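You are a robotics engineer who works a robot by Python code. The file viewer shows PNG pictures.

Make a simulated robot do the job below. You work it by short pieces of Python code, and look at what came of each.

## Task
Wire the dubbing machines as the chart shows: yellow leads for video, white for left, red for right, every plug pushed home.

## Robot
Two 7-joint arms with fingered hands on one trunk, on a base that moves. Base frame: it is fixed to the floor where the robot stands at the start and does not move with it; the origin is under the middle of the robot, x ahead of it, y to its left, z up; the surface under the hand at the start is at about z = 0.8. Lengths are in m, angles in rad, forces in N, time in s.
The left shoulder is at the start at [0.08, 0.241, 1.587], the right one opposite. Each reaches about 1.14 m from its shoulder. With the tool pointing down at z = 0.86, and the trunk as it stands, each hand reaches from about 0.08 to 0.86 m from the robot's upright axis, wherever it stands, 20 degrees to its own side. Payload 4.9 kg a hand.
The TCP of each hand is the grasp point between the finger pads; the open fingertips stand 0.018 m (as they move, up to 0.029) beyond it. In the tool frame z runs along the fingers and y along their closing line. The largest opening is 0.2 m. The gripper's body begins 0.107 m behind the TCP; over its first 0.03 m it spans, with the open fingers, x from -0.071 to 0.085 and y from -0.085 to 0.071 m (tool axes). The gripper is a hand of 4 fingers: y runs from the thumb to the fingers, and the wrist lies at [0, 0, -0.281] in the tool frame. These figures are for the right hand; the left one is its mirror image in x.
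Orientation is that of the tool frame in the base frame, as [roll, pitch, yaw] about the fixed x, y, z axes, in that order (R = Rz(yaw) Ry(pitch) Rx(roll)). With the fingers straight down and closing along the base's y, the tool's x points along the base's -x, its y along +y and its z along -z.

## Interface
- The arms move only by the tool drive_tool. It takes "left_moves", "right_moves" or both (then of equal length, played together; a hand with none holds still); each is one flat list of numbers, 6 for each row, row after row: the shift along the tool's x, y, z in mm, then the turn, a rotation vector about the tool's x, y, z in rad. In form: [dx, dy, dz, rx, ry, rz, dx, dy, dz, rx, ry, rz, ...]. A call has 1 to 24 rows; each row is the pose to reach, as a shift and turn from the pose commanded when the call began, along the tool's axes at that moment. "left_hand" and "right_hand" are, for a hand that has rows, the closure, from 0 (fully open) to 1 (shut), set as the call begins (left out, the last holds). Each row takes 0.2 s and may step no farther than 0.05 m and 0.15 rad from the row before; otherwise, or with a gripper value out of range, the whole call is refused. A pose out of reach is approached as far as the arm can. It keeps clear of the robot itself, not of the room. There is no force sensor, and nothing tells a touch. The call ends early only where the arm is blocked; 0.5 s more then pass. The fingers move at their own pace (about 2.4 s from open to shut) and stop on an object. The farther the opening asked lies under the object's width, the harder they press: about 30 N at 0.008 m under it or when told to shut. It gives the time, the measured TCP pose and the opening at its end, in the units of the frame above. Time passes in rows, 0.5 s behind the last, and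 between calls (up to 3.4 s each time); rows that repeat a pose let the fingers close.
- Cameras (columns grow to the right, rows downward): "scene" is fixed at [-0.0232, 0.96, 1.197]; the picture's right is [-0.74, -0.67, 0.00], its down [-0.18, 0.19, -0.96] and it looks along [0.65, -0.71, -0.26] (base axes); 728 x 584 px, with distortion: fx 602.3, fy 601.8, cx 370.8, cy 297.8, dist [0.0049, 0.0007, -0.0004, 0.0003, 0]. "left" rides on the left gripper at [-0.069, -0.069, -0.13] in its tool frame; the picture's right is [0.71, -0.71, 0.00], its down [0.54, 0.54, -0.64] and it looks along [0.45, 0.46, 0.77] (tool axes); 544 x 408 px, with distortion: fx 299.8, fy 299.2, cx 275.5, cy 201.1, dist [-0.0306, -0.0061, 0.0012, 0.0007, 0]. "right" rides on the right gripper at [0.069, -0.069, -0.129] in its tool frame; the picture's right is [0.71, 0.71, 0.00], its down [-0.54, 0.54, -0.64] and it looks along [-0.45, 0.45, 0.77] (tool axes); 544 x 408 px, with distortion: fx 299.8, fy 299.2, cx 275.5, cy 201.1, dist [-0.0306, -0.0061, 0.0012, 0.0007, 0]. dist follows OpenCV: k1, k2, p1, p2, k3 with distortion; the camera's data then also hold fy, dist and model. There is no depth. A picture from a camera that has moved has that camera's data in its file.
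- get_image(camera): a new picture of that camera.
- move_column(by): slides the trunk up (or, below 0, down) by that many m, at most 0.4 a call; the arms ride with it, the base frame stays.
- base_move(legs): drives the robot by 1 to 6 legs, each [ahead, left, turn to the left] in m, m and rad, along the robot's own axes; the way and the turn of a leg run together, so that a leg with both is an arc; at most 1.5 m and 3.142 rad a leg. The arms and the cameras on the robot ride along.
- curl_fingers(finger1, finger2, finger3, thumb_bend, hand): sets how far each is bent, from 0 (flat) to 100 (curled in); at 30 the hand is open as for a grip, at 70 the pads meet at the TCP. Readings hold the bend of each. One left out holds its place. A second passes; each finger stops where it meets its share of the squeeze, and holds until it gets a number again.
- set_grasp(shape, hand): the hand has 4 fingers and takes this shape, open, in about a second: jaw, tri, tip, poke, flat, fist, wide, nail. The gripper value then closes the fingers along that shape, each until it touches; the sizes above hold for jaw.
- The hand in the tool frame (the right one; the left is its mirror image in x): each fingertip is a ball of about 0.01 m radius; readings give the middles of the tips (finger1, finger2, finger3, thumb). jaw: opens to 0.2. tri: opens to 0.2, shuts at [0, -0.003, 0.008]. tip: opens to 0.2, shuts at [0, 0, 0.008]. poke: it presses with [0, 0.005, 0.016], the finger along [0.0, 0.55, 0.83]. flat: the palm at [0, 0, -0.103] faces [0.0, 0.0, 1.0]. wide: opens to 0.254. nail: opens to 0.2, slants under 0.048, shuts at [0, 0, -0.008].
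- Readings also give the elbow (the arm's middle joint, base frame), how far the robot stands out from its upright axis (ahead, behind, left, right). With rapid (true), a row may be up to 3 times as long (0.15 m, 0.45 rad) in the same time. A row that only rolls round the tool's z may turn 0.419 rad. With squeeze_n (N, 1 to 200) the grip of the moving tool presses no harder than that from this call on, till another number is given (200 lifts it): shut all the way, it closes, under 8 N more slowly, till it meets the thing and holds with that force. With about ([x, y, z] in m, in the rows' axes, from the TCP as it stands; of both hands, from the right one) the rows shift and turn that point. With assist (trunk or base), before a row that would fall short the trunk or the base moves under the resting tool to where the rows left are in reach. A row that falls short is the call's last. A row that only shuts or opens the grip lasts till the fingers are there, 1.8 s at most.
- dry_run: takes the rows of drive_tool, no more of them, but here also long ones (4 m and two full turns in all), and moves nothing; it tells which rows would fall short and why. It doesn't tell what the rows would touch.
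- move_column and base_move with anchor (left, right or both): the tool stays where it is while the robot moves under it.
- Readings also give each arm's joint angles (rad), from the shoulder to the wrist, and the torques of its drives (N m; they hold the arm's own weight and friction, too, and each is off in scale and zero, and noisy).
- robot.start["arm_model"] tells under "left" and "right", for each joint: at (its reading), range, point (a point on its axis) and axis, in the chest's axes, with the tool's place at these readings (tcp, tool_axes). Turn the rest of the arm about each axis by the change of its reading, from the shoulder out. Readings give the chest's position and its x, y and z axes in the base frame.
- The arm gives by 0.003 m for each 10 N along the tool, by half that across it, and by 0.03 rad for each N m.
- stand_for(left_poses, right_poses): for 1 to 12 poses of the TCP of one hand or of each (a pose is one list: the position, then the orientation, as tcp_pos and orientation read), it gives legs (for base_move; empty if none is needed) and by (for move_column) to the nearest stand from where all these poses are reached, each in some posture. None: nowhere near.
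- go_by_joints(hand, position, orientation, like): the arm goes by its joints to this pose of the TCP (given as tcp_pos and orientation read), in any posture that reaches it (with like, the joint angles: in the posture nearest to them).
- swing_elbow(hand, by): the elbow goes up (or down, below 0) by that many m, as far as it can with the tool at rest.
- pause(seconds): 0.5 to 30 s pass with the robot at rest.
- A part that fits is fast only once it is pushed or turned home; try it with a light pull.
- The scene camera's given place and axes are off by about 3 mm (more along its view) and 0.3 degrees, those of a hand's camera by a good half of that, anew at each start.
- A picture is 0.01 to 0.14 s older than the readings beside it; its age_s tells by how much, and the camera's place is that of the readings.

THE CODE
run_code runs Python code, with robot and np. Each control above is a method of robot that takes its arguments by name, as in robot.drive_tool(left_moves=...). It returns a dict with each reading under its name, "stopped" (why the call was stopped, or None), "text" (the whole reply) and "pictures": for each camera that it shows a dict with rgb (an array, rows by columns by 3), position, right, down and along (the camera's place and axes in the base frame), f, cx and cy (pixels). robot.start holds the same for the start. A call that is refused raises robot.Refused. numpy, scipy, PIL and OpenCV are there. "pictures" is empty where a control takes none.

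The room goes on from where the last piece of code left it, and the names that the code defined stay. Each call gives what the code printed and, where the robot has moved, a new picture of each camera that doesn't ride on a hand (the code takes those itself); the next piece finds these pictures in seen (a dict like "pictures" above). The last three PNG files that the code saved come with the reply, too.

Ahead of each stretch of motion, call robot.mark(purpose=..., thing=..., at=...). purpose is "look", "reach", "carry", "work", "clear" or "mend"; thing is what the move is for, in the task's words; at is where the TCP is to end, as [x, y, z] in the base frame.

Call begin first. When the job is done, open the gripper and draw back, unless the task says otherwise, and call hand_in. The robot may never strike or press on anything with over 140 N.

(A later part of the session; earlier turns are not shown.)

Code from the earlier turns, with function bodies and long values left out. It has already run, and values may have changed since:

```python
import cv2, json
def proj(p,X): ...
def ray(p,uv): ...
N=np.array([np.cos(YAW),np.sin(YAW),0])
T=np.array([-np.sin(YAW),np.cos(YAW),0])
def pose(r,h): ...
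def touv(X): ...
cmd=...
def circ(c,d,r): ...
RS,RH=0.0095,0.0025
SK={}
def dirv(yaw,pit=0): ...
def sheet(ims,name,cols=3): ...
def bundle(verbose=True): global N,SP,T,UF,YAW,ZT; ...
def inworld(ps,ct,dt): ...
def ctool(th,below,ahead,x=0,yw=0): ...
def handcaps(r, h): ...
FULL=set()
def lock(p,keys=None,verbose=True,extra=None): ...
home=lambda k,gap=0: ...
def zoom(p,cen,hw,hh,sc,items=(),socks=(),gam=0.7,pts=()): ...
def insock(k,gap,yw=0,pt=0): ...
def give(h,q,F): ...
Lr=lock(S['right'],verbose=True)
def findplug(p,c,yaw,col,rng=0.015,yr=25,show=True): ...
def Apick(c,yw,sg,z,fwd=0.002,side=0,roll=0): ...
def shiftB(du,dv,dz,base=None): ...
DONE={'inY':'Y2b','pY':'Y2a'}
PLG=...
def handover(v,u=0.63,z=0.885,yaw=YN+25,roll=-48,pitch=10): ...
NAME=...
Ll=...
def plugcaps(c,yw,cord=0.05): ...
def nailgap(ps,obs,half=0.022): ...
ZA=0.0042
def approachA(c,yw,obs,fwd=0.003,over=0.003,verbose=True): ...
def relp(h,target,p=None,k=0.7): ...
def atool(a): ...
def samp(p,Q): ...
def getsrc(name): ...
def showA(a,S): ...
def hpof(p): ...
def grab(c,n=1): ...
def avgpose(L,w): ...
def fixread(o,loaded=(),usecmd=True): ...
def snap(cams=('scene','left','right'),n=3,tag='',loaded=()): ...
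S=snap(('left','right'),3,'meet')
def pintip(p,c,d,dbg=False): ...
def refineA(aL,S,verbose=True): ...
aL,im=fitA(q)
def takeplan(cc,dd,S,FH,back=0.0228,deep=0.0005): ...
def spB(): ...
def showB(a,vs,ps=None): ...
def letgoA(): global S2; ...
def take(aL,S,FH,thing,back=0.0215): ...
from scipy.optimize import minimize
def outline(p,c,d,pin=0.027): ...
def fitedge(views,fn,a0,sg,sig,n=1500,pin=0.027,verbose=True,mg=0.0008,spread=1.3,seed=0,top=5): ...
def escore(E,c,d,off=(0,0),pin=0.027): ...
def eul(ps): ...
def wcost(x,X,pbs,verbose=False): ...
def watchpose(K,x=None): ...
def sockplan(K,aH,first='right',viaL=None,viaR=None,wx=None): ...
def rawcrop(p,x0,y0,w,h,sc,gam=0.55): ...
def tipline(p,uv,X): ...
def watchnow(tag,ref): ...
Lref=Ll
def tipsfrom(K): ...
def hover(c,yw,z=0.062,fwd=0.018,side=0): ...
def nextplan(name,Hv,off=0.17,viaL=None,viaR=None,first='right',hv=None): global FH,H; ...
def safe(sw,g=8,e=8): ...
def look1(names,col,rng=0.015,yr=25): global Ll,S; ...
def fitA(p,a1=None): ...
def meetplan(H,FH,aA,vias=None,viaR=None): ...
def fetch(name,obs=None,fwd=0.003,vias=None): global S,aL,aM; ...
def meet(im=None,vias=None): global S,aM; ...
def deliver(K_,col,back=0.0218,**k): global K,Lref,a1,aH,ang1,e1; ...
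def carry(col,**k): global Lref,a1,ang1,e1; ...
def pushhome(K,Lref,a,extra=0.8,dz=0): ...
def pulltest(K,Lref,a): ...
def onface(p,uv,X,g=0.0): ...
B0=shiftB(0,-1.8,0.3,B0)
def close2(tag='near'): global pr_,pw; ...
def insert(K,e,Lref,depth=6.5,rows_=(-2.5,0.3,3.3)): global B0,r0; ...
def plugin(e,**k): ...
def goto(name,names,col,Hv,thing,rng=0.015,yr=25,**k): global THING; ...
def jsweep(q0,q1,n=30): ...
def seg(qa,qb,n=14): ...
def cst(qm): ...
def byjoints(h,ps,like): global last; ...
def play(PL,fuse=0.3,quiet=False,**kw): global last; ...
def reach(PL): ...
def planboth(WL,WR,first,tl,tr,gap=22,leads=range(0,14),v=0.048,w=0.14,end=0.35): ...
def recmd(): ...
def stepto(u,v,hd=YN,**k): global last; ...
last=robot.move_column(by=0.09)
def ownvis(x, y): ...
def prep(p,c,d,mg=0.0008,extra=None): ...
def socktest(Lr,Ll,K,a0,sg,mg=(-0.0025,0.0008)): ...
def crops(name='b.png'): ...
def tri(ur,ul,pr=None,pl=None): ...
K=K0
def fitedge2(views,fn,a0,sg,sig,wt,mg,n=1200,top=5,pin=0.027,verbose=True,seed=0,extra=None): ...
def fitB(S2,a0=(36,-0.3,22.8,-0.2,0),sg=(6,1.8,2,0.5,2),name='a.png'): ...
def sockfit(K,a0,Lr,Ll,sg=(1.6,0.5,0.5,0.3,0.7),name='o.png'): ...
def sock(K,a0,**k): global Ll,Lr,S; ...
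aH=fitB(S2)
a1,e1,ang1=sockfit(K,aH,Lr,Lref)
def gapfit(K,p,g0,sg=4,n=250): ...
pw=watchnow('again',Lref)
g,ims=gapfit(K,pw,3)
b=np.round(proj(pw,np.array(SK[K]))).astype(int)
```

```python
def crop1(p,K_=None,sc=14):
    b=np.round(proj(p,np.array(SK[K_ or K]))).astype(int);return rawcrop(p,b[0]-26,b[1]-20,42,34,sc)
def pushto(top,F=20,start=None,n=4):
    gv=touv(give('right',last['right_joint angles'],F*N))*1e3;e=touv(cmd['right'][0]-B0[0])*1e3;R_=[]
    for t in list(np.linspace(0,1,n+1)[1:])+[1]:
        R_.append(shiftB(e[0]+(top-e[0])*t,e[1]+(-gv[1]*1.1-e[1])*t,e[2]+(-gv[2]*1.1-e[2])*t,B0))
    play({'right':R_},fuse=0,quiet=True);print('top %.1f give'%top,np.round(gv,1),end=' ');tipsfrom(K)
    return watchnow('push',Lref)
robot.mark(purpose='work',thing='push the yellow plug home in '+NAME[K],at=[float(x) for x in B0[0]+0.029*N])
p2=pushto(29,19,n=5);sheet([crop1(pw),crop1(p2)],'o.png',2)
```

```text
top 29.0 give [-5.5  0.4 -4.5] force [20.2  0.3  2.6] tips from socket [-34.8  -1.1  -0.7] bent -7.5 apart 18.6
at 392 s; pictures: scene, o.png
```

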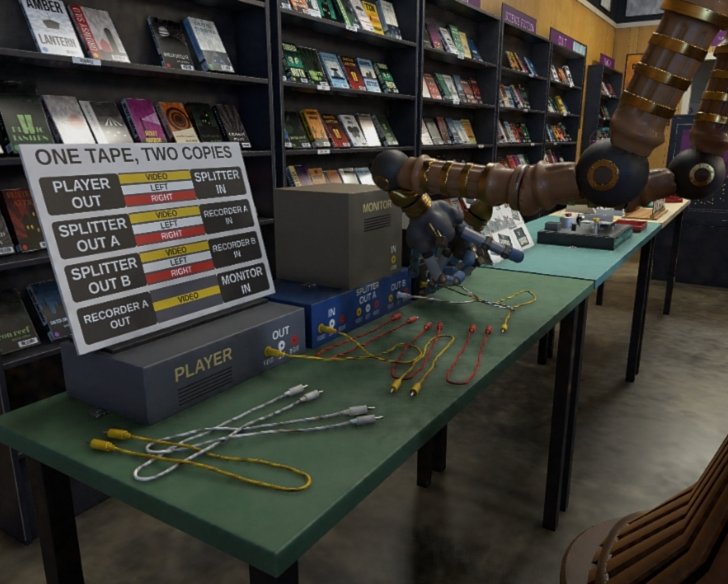

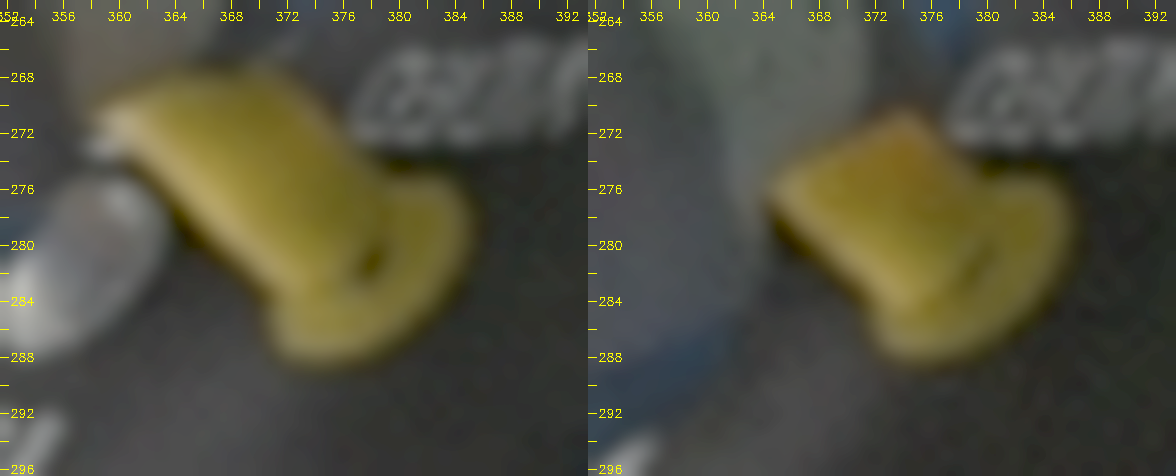

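```python
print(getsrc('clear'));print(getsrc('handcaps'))
pp,Rm=pose(last,'right');caps=handcaps(last,'right')
Xw=np.array(SK['RBW'])
def segseg(a,b,c,d,n=25):
    P=a+(b-a)*np.linspace(0,1,n)[:,None];Q=c+(d-c)*np.linspace(0,1,n)[:,None];return np.linalg.norm(P[:,None]-Q[None],axis=2).min()
for i,(a,b,r) in enumerate(caps):
    A=pp+Rm@a;B=pp+Rm@b
    print(i,np.round(touv(A-SK[K])*1e3),np.round(touv(B-SK[K])*1e3),round(r*1e3,1),'to white barrel %.1f relief %.1f cord %.1f'%((segseg(A,B,Xw,Xw-0.026*N)-r-0.006)*1e3,(segseg(A,B,Xw-0.026*N,Xw-0.036*N)-r-0.004)*1e3,(segseg(A,B,Xw-0.036*N,Xw-0.06*N)-r-0.002)*1e3))
print(last['right_fingertips'],{k:v for k,v in last.items() if 'bend' in k})
Sx=snap(('right','left'),3,'stuck',loaded=('right',))
sheet([cv2.resize(Sx['right']['rgb'][110:270,220:420],None,fx=4.4,fy=4.4,interpolation=cv2.INTER_CUBIC),cv2.resize(Sx['left']['rgb'][170:330,240:440],None,fx=4.4,fy=4.4,interpolation=cv2.INTER_CUBIC)],'o.png',2)
```

```text
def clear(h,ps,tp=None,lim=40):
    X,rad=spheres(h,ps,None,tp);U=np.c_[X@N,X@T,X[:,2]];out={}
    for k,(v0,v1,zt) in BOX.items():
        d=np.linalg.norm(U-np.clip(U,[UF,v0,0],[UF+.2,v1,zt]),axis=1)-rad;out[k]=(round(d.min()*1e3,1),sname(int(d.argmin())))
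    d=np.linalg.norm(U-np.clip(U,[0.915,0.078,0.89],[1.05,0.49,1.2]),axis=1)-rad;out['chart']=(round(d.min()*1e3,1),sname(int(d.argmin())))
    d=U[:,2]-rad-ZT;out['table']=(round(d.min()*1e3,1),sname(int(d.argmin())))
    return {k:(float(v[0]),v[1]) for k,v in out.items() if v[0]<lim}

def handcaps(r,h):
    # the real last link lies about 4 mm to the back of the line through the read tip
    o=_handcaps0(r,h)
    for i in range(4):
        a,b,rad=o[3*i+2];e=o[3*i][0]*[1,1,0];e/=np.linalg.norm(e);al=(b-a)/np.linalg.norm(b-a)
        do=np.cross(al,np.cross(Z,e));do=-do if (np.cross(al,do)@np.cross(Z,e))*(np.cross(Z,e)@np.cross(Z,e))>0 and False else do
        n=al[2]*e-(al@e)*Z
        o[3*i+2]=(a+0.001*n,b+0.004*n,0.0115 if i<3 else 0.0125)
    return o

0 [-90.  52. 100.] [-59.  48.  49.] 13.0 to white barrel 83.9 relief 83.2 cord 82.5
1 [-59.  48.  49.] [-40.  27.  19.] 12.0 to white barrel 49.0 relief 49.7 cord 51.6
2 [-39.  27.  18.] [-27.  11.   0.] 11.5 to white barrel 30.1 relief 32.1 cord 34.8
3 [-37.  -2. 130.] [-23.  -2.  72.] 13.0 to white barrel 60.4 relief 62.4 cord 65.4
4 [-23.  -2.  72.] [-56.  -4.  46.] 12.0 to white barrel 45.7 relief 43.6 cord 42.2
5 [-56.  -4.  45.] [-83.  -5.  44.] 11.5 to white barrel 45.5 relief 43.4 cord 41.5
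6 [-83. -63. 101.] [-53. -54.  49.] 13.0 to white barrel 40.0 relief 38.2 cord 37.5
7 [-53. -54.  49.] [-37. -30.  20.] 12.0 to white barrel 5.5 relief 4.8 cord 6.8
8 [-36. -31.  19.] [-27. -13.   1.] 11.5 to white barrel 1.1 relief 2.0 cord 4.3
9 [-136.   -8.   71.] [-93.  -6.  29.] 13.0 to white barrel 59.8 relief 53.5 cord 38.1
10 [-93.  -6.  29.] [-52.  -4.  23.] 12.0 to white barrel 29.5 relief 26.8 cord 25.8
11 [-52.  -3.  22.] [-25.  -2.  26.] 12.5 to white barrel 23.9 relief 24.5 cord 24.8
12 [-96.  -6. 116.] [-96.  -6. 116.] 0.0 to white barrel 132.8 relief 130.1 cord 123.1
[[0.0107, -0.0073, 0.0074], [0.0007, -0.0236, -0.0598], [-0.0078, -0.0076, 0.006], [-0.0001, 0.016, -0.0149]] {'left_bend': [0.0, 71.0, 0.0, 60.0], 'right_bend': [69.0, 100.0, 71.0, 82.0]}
at 392 s; pictures: o.png
```

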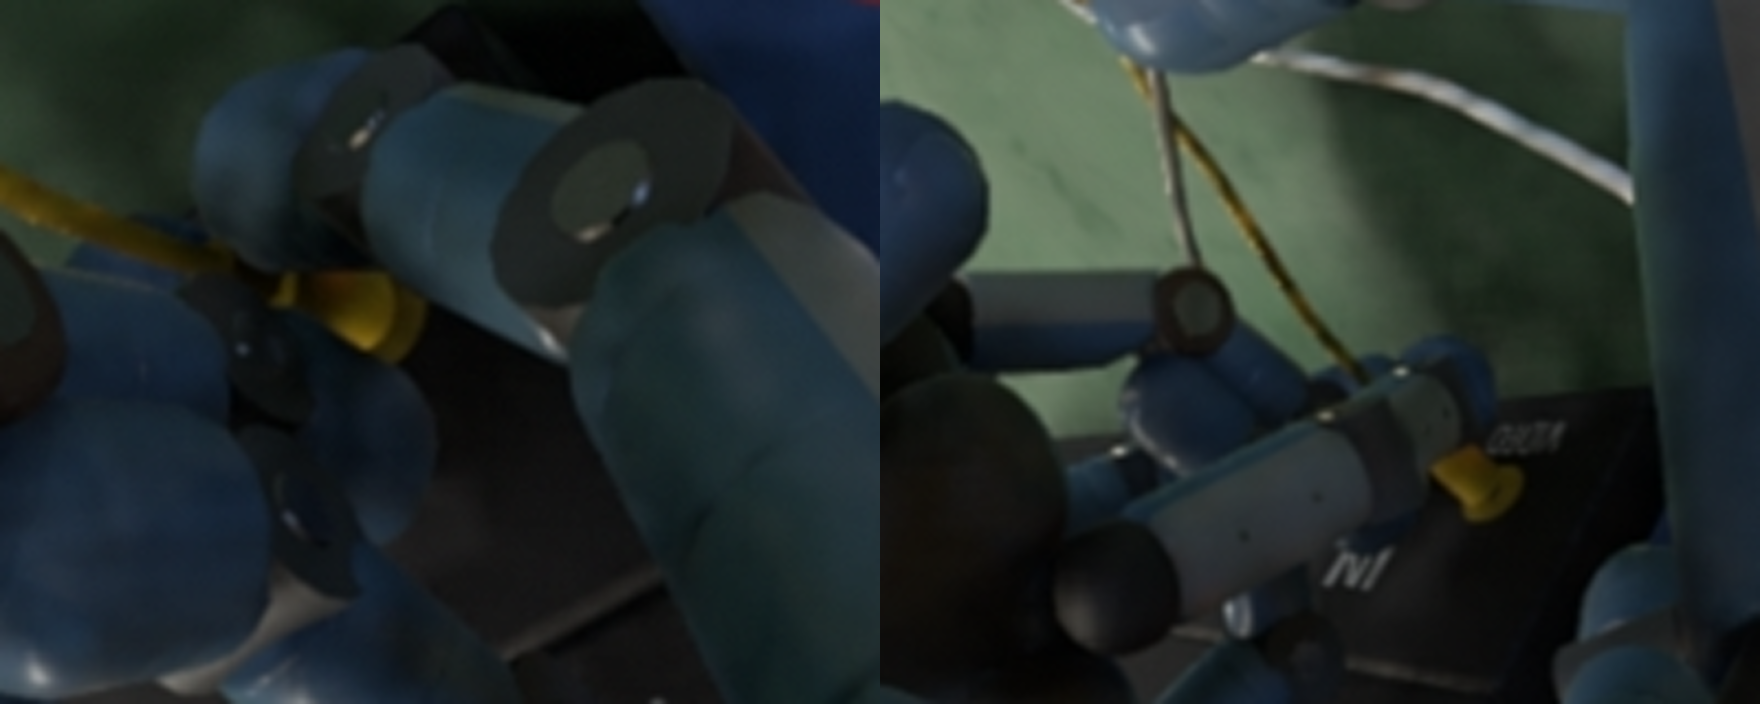

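```python
c0=cmd['right']
R_=[shiftB(0,0.0,-1.0,c0),shiftB(0.3,1.0,-1.8,c0),shiftB(0.6,0.2,-2.6,c0),shiftB(0.9,-0.8,-1.8,c0),shiftB(1.2,0.2,-1.5,c0)]
play({'right':R_},fuse=0,quiet=True);tipsfrom(K)
p3=watchnow('wig',Lref);sheet([crop1(p2),crop1(p3)],'o.png',2);print(last['right_fingertips'])
```

```text
force [17.5  0.3  3.8] tips from socket [-31.2  -0.7  -2.5] bent -5.3 apart 19.1
[[0.0122, -0.0055, 0.008], [0.0007, -0.0236, -0.0598], [-0.0068, -0.0052, 0.0063], [-0.0005, 0.016, -0.0149]]
at 393 s; pictures: scene, o.png
```

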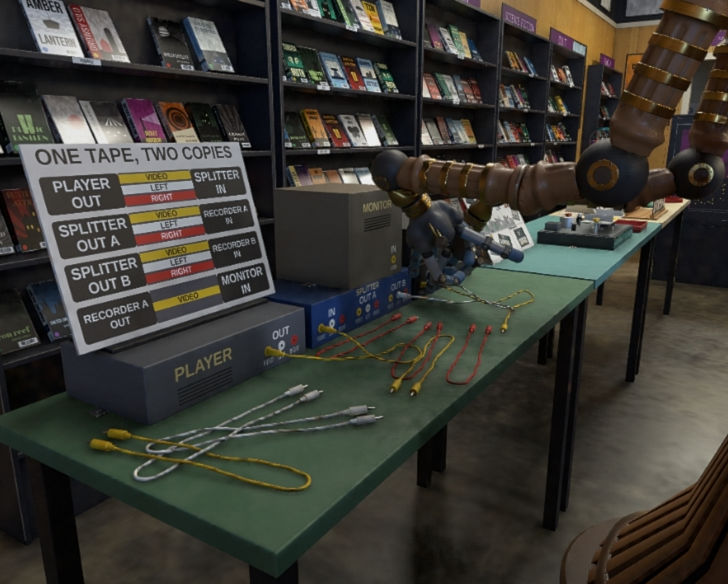

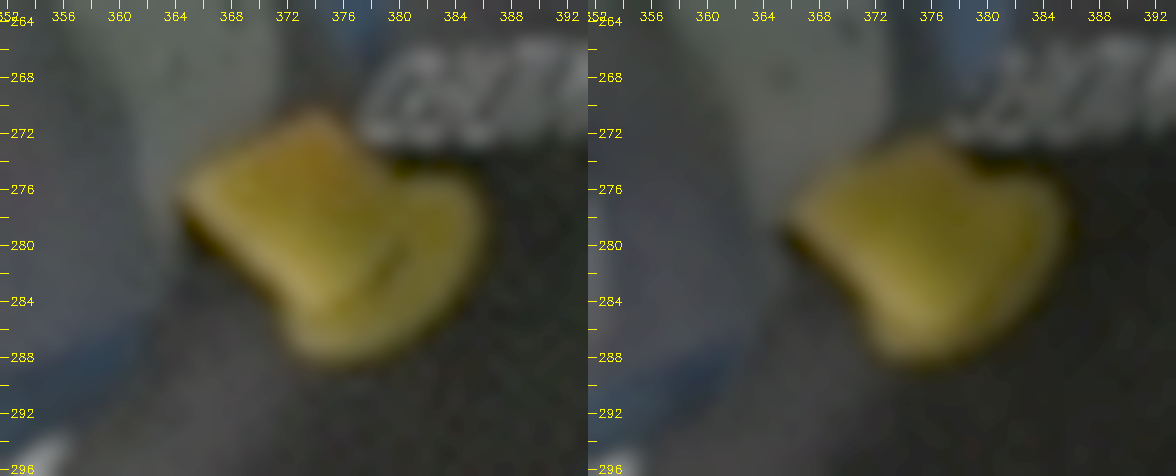

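```python
def tipdist():
    p_,Rm=pose(last,'right');t=np.array(last['right_fingertips'])[[0,2]];return -touv(p_+t.mean(0)@Rm.T-SK[K])[0]*1e3
def pull(a=None):
    a=a1 if a is None else a
    e=touv(cmd['right'][0]-B0[0])*1e3;n0=14+max(0,a[2]-21)
    play({'right':[shiftB((e[0]+n0)/2,e[1]/2,e[2]/2-0.5,B0),shiftB(n0-1.5,0,-1.2,B0),shiftB(n0-6,0,-3,B0)]},fuse=0,quiet=True);tipsfrom(K)
    return watchnow('pull',Lref)
def wiggle(du=1.2,dz=-1.0):
    c0=cmd['right']
    play({'right':[shiftB(du*t,v_,dz*min(1,2*t)+z_,c0) for t,v_,z_ in((.25,.9,0),(.5,0,-.9),(.75,-.9,0),(1,0,0))]},fuse=0,quiet=True);tipsfrom(K)
    return watchnow('wig',Lref)
def plugin(e,extra=0,**k):
    global D0,PICS
    g1,ims=insert(K,np.array(e,float),Lref,**k);PICS=[crop1(V_last())];ok=False
    if g1[0]>11.8 or g1[0]<6: sheet(ims,'o.png',2);print('NOT IN?');return False
    D0=tipdist()-g1[0]
    return home(extra)
def V_last(): return PW
_wn=watchnow
def watchnow(tag,ref):
    global PW
    PW=_wn(tag,ref);return PW
def home(extra=0):
    gv=touv(give('right',last['right_joint angles'],18*N))*1e3;n0=14+max(0,a1[2]-21);top=n0+9.3-gv[0]+extra;R_=[];d0=touv(cmd['right'][0]-B0[0])[0]*1e3
    for dp in list(np.linspace(d0,top,7)[1:])+[top]:
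        t=np.clip((dp-(n0-6))/(top-n0+6),0,1);R_.append(shiftB(dp,-gv[1]*t*1.1,(-gv[2]*1.1-1.2)*t,B0))
    play({'right':R_},fuse=0,quiet=True);print('top %.1f give'%top,np.round(gv,1),end=' ');tipsfrom(K);PICS.append(crop1(watchnow('push',Lref)))
    print('tips %.1f, home at %.1f'%(tipdist(),D0));ok=tipdist()<min(D0+0.3,33.3)
    if ok: PICS.append(crop1(pull()))
    sheet(PICS,'o.png',3);print('HOME, see picture' if ok else 'NOT HOME?');return ok
p4=pull();sheet([crop1(p3),crop1(p4)],'o.png',2)
```

```text
force [-3.6 -1.   2.4] tips from socket [-37.   -0.9  -3.4] bent 0.1 apart 17.4
at 394 s; pictures: scene, o.png
```

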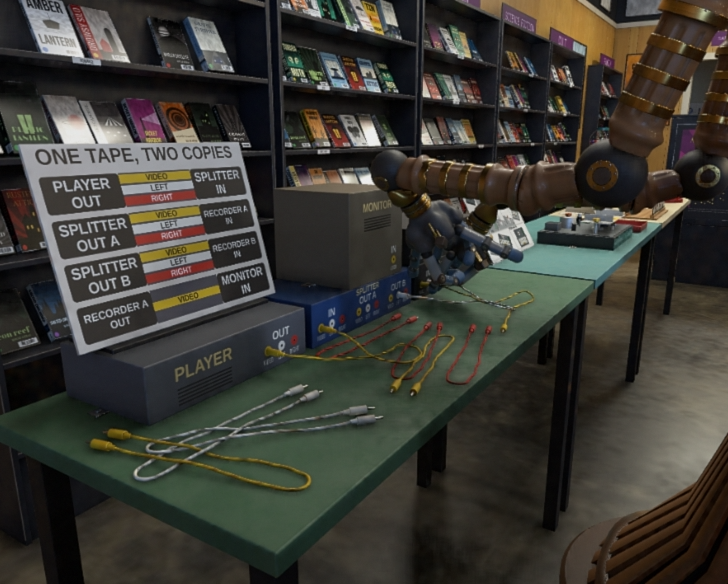

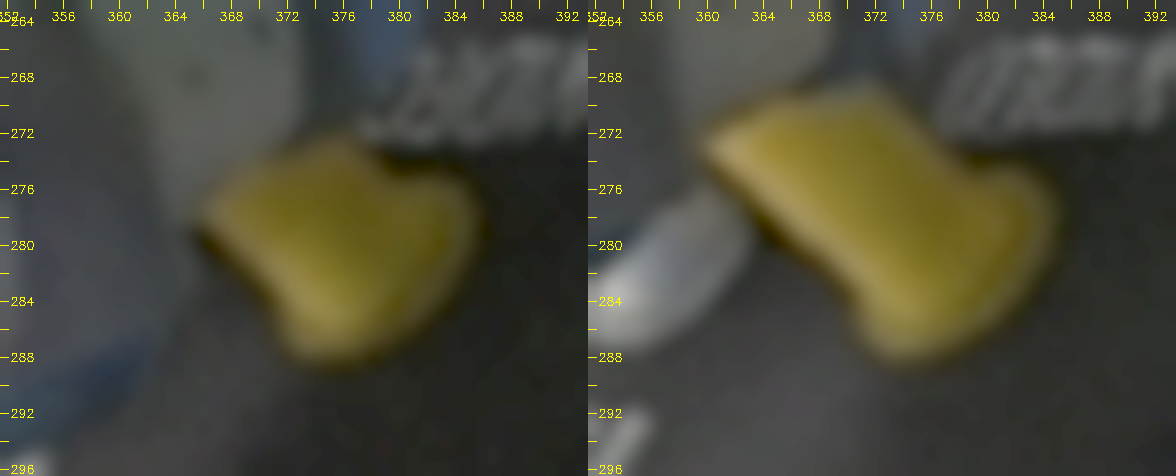

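```python
FULL.add('RBY');DONE['RBY']='Y4a'
Sx=snap(('scene','left'),3,'where')
c,yw=PLG['Y4b'];print(touv(c),yw)
cs=findplug(Sx['scene'],c,yw,'Y',0.03,40)
sheet([zoom(Sx['scene'],c+0.05*N,110,75,4,[(cs[0],dirv(np.radians(cs[1])))]),cv2.resize(Sx['left']['rgb'],(800,600))],'o.png',2)
print(np.round(last['left_joint angles'],2),np.round(last['right_joint angles'],2))
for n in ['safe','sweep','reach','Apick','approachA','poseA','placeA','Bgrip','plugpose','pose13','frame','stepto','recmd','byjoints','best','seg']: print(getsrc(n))
```

```text
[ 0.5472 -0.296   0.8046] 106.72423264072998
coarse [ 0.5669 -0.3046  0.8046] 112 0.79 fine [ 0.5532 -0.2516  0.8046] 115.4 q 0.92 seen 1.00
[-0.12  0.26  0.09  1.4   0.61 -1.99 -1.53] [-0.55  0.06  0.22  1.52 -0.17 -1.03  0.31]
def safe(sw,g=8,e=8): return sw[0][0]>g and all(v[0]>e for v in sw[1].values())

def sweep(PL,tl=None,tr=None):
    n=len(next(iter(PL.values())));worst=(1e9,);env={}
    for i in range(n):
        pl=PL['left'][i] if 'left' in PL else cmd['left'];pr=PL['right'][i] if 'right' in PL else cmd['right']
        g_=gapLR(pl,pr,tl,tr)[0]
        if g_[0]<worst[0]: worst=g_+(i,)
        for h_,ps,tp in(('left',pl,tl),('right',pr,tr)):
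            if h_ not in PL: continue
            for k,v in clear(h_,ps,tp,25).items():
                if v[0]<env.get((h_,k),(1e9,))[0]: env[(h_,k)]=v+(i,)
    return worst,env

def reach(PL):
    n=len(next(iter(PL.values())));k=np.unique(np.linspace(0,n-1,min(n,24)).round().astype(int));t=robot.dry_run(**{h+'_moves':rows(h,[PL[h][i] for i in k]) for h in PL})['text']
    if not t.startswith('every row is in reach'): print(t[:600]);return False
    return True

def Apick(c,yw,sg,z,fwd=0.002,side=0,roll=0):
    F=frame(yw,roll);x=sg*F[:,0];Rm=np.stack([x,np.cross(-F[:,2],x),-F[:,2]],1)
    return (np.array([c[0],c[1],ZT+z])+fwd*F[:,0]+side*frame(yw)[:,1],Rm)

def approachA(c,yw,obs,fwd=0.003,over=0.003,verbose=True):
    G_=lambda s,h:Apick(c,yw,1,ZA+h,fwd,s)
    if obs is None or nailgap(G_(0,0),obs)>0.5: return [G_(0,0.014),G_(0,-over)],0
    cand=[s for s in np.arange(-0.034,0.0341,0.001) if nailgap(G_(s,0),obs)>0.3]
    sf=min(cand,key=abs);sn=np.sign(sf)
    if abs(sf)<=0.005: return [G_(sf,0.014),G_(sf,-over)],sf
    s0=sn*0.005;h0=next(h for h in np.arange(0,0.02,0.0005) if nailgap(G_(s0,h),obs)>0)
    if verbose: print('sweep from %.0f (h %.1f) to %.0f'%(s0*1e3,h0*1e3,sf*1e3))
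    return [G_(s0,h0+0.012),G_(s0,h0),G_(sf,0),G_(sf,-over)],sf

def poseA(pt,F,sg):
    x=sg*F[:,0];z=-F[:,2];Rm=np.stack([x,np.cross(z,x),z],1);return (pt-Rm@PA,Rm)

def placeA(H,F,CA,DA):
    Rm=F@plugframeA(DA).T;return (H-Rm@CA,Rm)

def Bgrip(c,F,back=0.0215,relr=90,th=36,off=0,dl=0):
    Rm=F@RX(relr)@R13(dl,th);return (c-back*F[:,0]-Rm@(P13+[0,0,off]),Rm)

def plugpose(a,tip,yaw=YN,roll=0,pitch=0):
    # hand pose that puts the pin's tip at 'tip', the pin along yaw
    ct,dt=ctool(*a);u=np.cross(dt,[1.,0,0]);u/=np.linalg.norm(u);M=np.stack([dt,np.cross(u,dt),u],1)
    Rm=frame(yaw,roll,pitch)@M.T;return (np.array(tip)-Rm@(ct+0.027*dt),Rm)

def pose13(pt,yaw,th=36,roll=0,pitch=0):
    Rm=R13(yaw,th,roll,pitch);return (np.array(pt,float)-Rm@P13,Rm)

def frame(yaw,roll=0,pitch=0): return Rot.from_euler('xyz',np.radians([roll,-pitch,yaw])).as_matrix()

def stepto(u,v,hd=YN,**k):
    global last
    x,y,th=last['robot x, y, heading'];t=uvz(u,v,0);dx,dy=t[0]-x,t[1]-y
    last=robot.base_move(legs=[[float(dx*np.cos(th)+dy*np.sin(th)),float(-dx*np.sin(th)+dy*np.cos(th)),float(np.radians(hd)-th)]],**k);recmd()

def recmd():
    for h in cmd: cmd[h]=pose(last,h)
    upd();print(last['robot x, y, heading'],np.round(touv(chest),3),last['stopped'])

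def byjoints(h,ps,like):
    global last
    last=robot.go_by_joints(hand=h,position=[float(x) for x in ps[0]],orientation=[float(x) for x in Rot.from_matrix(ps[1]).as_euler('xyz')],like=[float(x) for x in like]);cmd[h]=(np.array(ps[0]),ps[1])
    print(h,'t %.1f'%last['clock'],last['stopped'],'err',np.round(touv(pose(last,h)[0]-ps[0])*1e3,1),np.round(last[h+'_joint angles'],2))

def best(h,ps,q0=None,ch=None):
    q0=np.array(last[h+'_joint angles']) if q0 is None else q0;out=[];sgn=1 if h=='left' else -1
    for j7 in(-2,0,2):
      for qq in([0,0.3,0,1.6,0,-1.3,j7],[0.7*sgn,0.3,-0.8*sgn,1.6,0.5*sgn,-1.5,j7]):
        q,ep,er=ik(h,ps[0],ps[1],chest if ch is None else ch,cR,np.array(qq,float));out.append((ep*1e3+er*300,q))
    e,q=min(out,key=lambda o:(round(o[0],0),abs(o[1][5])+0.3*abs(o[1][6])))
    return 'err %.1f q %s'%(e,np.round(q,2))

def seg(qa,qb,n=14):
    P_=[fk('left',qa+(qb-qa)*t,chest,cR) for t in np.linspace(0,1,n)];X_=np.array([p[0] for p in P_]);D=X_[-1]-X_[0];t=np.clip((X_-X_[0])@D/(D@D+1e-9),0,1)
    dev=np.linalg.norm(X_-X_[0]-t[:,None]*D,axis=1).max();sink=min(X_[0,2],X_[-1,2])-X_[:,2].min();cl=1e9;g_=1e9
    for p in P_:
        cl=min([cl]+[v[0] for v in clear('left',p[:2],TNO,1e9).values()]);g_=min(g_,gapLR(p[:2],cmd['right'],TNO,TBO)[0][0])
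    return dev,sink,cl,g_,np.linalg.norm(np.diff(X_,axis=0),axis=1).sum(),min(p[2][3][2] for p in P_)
at 394 s; pictures: o.png
```

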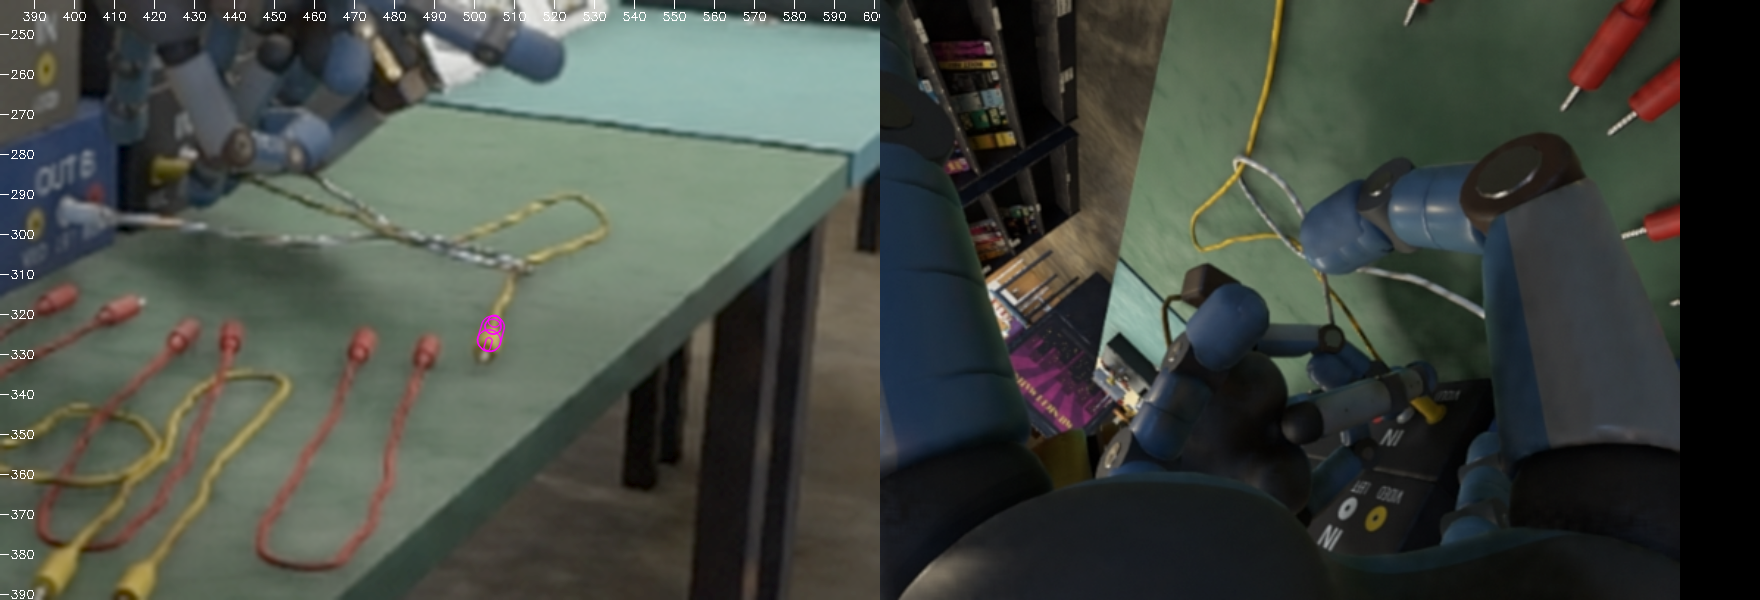

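```python
goto('Y4b',['Y4b'],'Y',handover(-0.25,0.63),'yellow plug (other end of the lead in Recorder B)',rng=0.025,hv=hover(*PLG['Y4b'],z=0.07,fwd=0.03,side=0.008))
```

```text
rows 15 lead 0 ((8.3, 'f1.7', 'f1.14', 12), {('left', 'split'): (23.1, 'f3.14', 0), ('left', 'mon'): (23.1, 'f3.14', 0)})
right t 395.0 [67.0, 100.0, 69.0, 85.0] [[17.0, -0.6, 7.8], [0.7, -23.6, -59.8], [-15.1, -1.2, 6.7], [-0.3, 17.4, -18.2]]
no sockets
Y4b coarse [ 0.567  -0.3051  0.8046] 112 0.71 fine [ 0.5662 -0.2994  0.8046] 115.6 q 0.79 seen 1.00
at 399 s; pictures: scene, a.png
```

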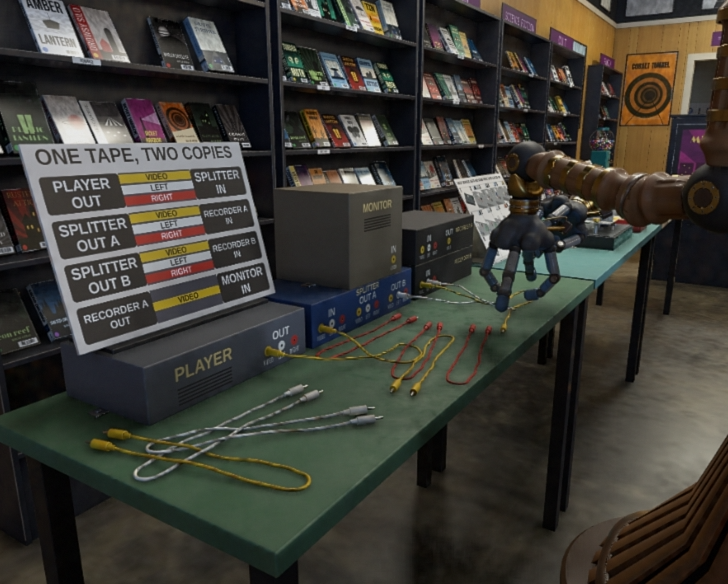

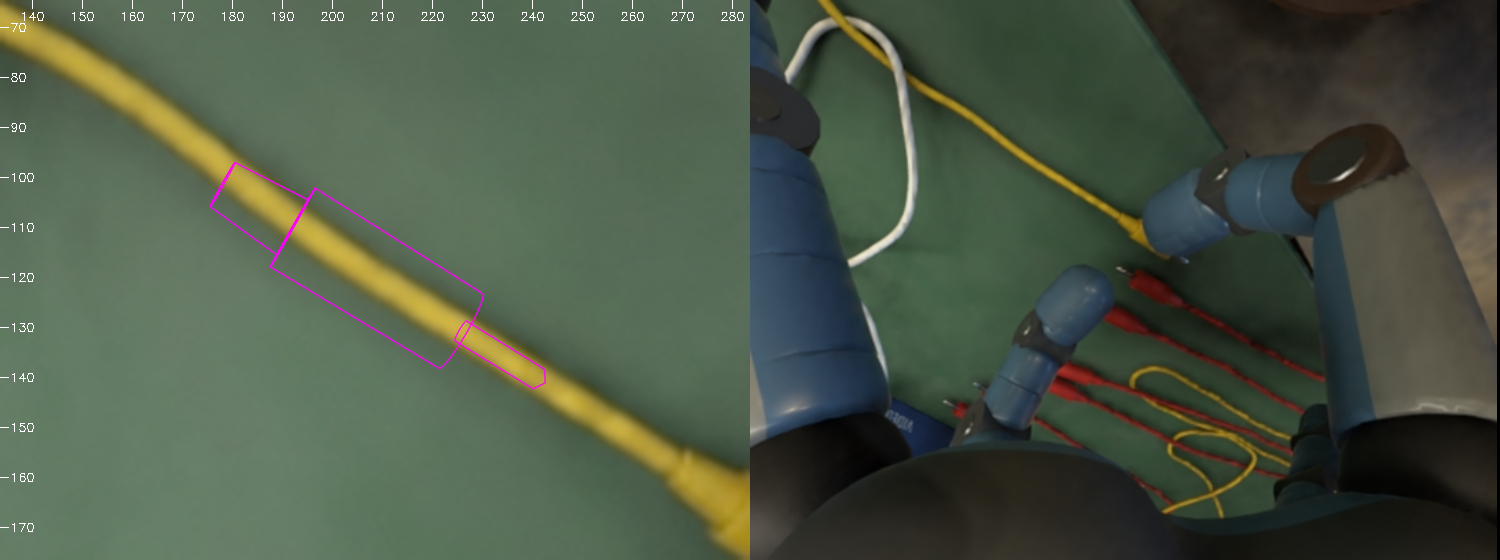

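```python
def ontable(p,uv,h=0.006):
    d=ray(p,np.array(uv,float));return p['position']+(ZT+h-p['position'][2])/d[2]*d
A_=ontable(Ll,(280,164));B_=ontable(Ll,(318,190));print(touv(A_),touv(B_),np.linalg.norm(A_-B_))
d_=(B_-A_)/np.linalg.norm(B_-A_);c_=B_-0.027*d_;yw=np.degrees(np.arctan2(d_[1],d_[0]))
PLG['Y4b']=findplug(Ll,c_,yw,'Y',0.005,12)
c,yw=PLG['Y4b']
for k in ('R3a','R3b'): PLG[k]=findplug(Ll,*PLG[k],'R',0.012,15)
sheet([zoom(Ll,c,60,45,7,[(PLG[k][0],dirv(np.radians(PLG[k][1]))) for k in ('Y4b','R3a','R3b')]),zoom(Ll,c,60,45,7)],'a.png',2)
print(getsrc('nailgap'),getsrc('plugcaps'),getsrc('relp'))
```

```text
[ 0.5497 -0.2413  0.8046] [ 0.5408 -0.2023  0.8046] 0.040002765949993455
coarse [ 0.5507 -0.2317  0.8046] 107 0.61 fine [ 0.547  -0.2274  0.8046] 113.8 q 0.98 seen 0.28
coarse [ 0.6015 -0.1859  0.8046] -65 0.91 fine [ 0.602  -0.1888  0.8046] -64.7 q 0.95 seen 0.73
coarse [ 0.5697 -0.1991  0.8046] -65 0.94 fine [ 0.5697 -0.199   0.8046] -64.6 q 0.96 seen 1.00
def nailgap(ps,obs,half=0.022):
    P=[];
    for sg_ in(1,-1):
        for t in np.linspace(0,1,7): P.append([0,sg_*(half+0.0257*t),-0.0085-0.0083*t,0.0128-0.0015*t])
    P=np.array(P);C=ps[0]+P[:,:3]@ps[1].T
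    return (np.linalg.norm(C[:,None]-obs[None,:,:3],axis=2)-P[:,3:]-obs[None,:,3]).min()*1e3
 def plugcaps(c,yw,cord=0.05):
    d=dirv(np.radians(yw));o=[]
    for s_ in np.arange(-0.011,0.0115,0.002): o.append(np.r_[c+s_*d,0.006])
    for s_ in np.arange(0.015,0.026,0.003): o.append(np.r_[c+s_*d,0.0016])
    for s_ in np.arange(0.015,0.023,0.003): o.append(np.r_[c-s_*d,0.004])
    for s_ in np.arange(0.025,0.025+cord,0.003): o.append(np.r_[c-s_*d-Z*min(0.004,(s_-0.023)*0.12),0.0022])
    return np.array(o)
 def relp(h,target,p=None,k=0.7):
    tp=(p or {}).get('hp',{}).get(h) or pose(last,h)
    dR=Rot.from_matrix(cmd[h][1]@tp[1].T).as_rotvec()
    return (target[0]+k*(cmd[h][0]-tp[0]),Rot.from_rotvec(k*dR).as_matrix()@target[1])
at 399 s; pictures: a.png
```

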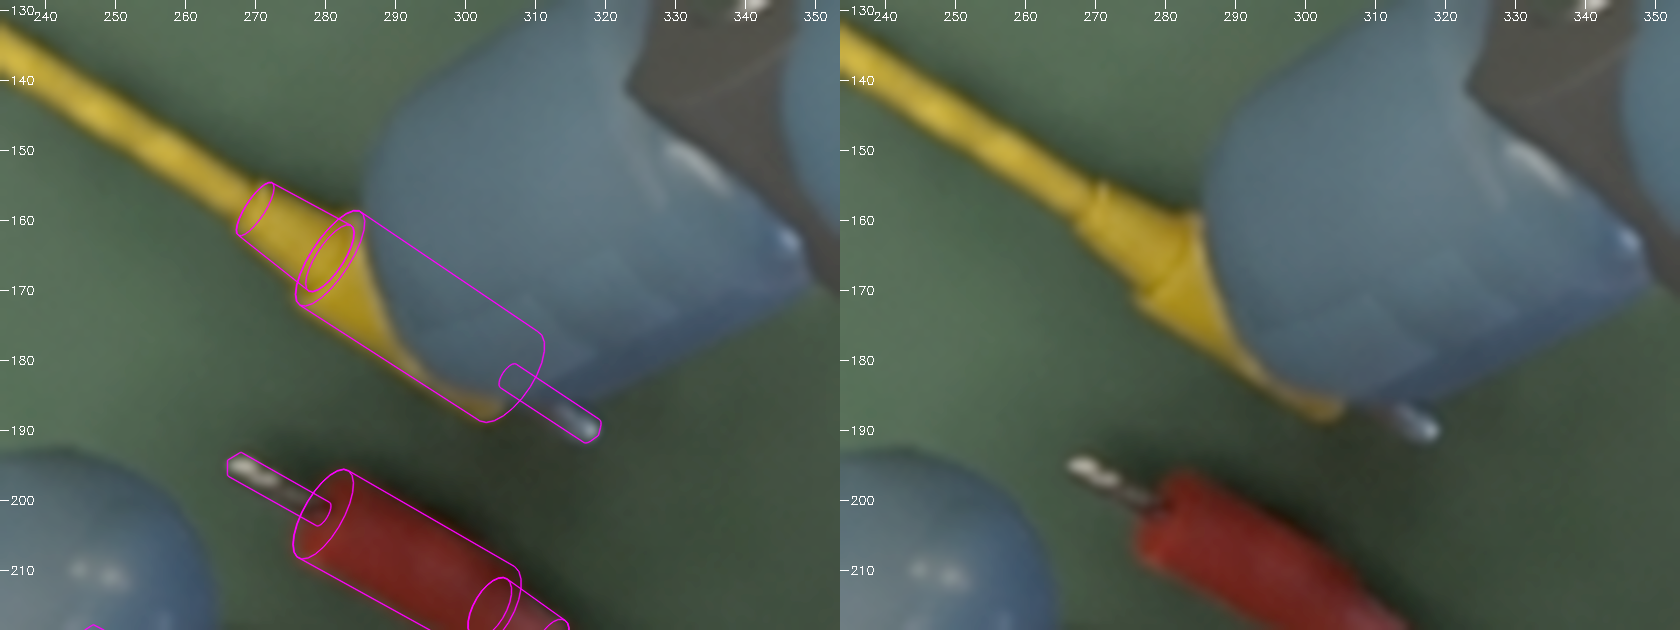

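```python
ob=np.vstack([plugcaps(*PLG['R3b']),plugcaps(*PLG['R3a'])])
print(nailgap(Apick(*PLG['Y4b'],1,ZA,0.002,0),ob),approachA(*PLG['Y4b'],ob,0.002)[1])
ok=fetch('Y4b',obs=ob,fwd=0.002);print(ok)
```

```text
sweep from 5 (h 6.5) to 22
-6.001492385477555 0.022000000000000047
sweep from 5 (h 6.5) to 22
end clear {'table': (-5.6, 'f2.14')}
left t 401.3 pinch uvz [ 0.5239 -0.2297  0.7936] err mm [-1.   0.3  1.7] q [-0.3  -0.16 -0.13  1.74 -0.02 -1.59  0.68]
tip heights mm f2 11.0 th 11.0
spacing 25.6 t 403.6 [18.0, 74.0, 18.0, 63.0] [[-126.0, -0.7, 1.6], [-1.0, 12.3, -8.4], [125.3, 0.3, 2.9], [-0.3, -13.3, -8.8]]
edge fit [-6.3 -1.5 -0.8 -1.4 -1.9] scores [86] off [] alts [85, 85, 84]
rows 15 lead 1 ((14.1, 'f1.14', 'th.4', 9), {('left', 'table'): (24.6, 'f3.14', 0)})
t 407.9 [22.0, 74.0, 16.0, 63.0] [[-121.3, 0.0, 3.3], [-1.0, 11.8, -9.9], [128.2, 0.1, 0.6], [-0.4, -12.9, -8.7]]
edge fit [-6.7 -3.  -0.9  1.9 -5.5] scores [87] off [] alts [85, 83, 82]
True
at 408 s; pictures: scene, a.png, b.png
```

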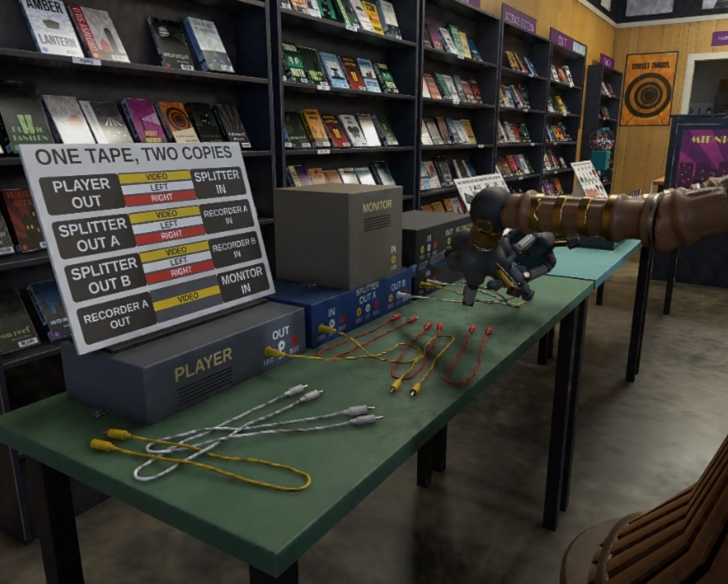

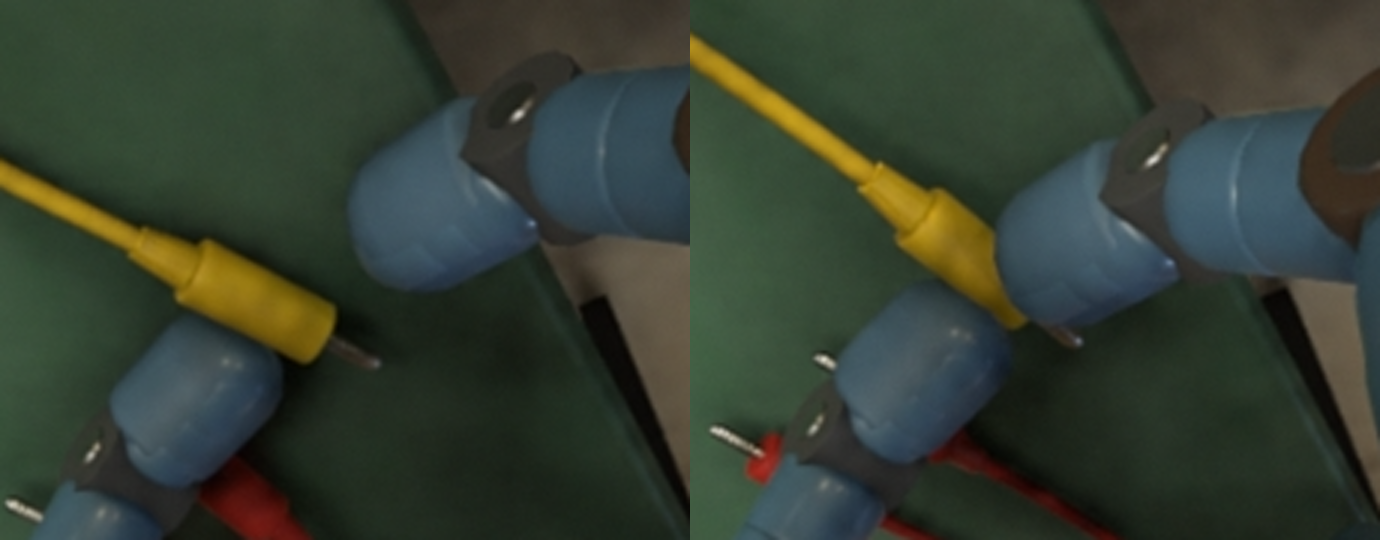

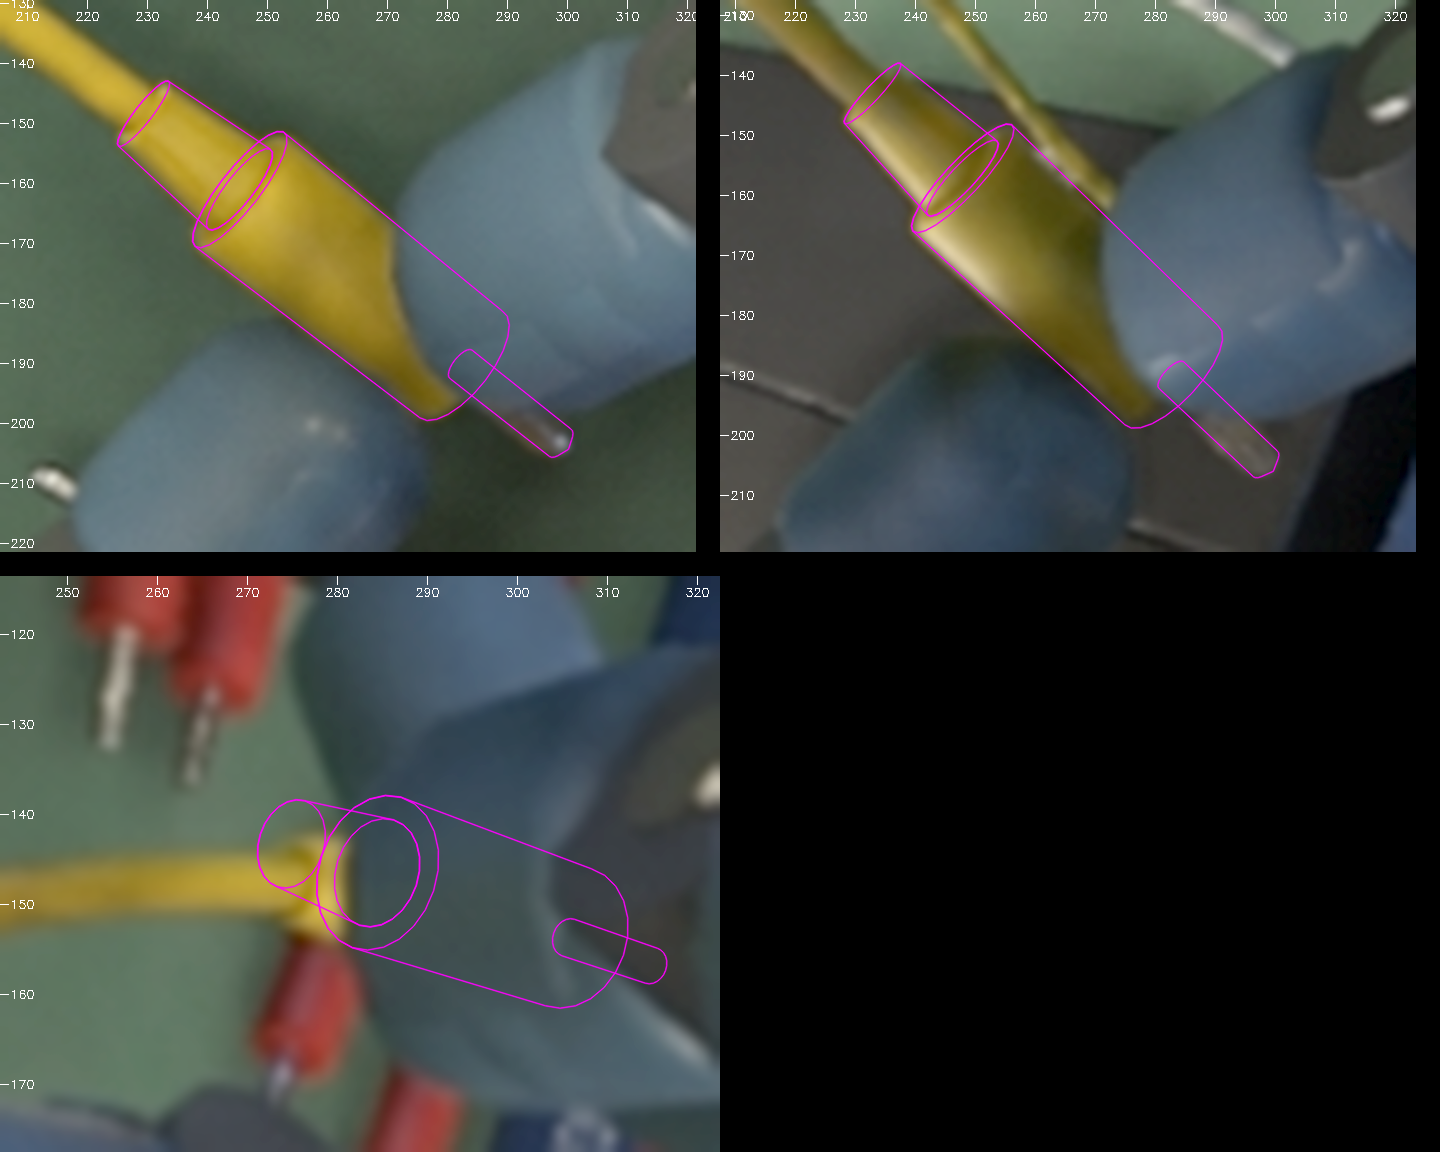

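```python
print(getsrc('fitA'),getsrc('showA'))
def fitA2(S,a0,name='b.png',im=None):
    ps=pose(S['left']['read'],'left');t=np.array(S['left']['read']['left_fingertips']);ym=(t[1,1]+t[3,1])*500
    def extra(c,d):
        ct=ps[1].T@(c-ps[0])*1e3;dt=ps[1].T@d;y0=ct[1]-ct[0]*dt[1]/dt[0];return 0.5*((y0-ym+0.5)/0.5)**2
    a,vs=fitedge2([S['left'],S['right']],lambda a:inworld(ps,*atool(a)),a0,(2,1.5,1.5,4,5),[0,0.0009],[0.7,2.0],[0.0008,0.0],n=1200,top=4,extra=extra)
    cd=inworld(ps,*atool(a));sheet(([im] if im is not None else [])+[zoom(vs[0],cd[0],58,46,6,[cd]),zoom(vs[1],cd[0],45,36,8,[cd])],name,2);return a
aM2=fitA2(S,(aM+aL)/2)
```

```text
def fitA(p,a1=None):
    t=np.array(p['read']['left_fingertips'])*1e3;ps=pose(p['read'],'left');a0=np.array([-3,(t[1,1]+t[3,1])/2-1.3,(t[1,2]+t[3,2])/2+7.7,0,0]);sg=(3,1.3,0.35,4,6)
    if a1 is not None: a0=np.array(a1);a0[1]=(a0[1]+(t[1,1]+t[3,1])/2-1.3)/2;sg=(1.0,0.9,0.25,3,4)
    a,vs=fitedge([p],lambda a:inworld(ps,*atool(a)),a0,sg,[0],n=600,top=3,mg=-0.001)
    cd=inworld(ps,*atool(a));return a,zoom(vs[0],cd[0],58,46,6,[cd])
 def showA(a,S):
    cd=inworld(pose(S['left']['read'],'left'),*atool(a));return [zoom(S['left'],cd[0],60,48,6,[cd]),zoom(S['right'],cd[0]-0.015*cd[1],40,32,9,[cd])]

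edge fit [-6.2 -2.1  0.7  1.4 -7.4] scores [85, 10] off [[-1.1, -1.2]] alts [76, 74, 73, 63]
at 408 s; pictures: b.png
```

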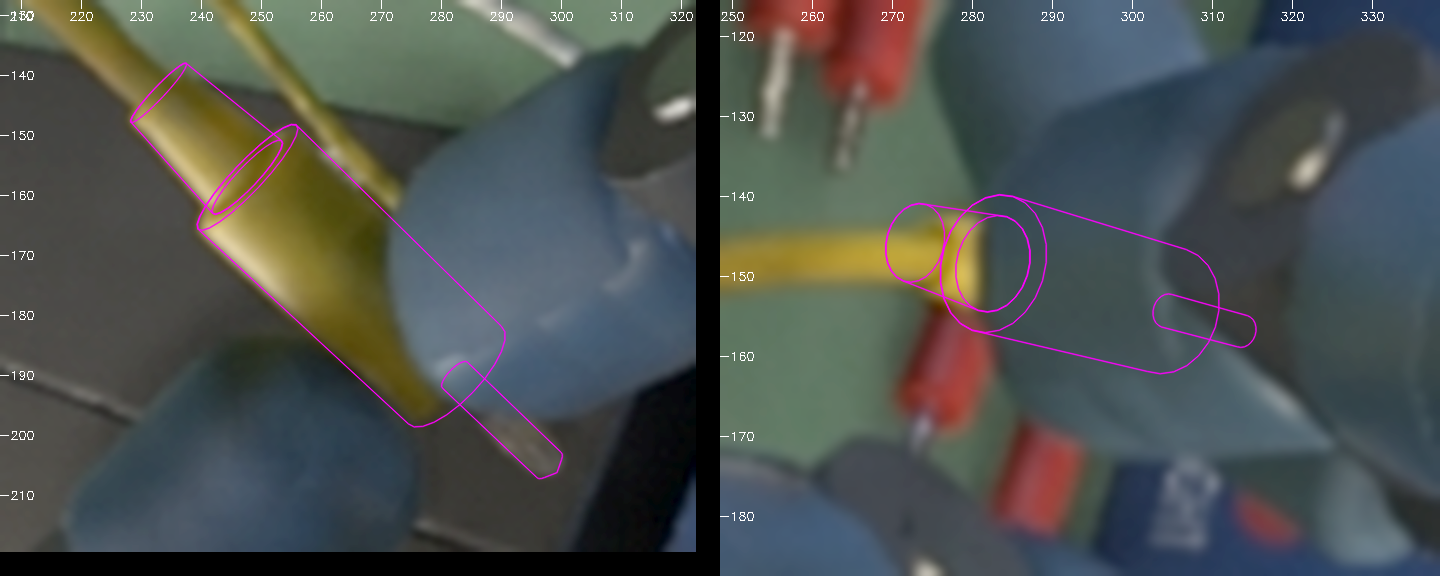

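```python
aM=aM2.copy();aM[4]=-6
ok=deliver('bY','yellow');print(ok)
if ok: crops()
```

```text
3 [(8.6, 'th.14', 'f1.14'), (9.0, 'f2.13', 'th.14'), (10.5, 'f2.14', 'f1.14')]
right t 410.2 [70.0, 100.0, 70.0, 85.0] [[10.1, -0.2, 7.4], [0.7, -23.6, -59.8], [-11.3, 0.9, 8.0], [0.0, 14.3, -13.7]]
B spacing 21.4
B spacing 21.4
edge fit [34.7  0.9 23.1 -0.4 -0.7] scores [23, 78] off [[-0.9, 0.6]] alts [92, 92, 92, 92, 87]
rows 10 lead 0 ((20.3, 'f2.10', 'palm', 8), {('left', 'mon'): (16.8, 'f3.14', 9), ('left', 'split'): (16.8, 'f3.14', 9), ('right', 'table'): (23.6, 'f1.14', 9)})
B spacing 21.4
left lock mm [-1.3 -0.9  0.5] mrad [-0.5 -0.6 -2.5] [('bY', [-0.0, -0.0]), ('mon', [-0.2, 0.0])]
right lock mm [-0.3 -1.   0.7] mrad [ 0.7 -0.2 -0.1] [('aY', [0.2, -0.1]), ('aW', [-0.1, 0.1]), ('aR', [-0.1, 0.1])]
edge fit [35.9  0.5 23.1 -0.5 -1.4] scores [19, 35] off [[-0.1, -0.1]] alts [51, 51, 51]
pin tip - socket [-5.  -1.5 -1.1] (shift [-0. -0.  0.] ) yaw, pitch [-0.5 -1.5]
True
socket px [320.4 186.2] [379.8 282. ] tip px [314.9 185.2] [376.5 278.2]
at 416 s; pictures: scene, a.png, o.png, b.png
```

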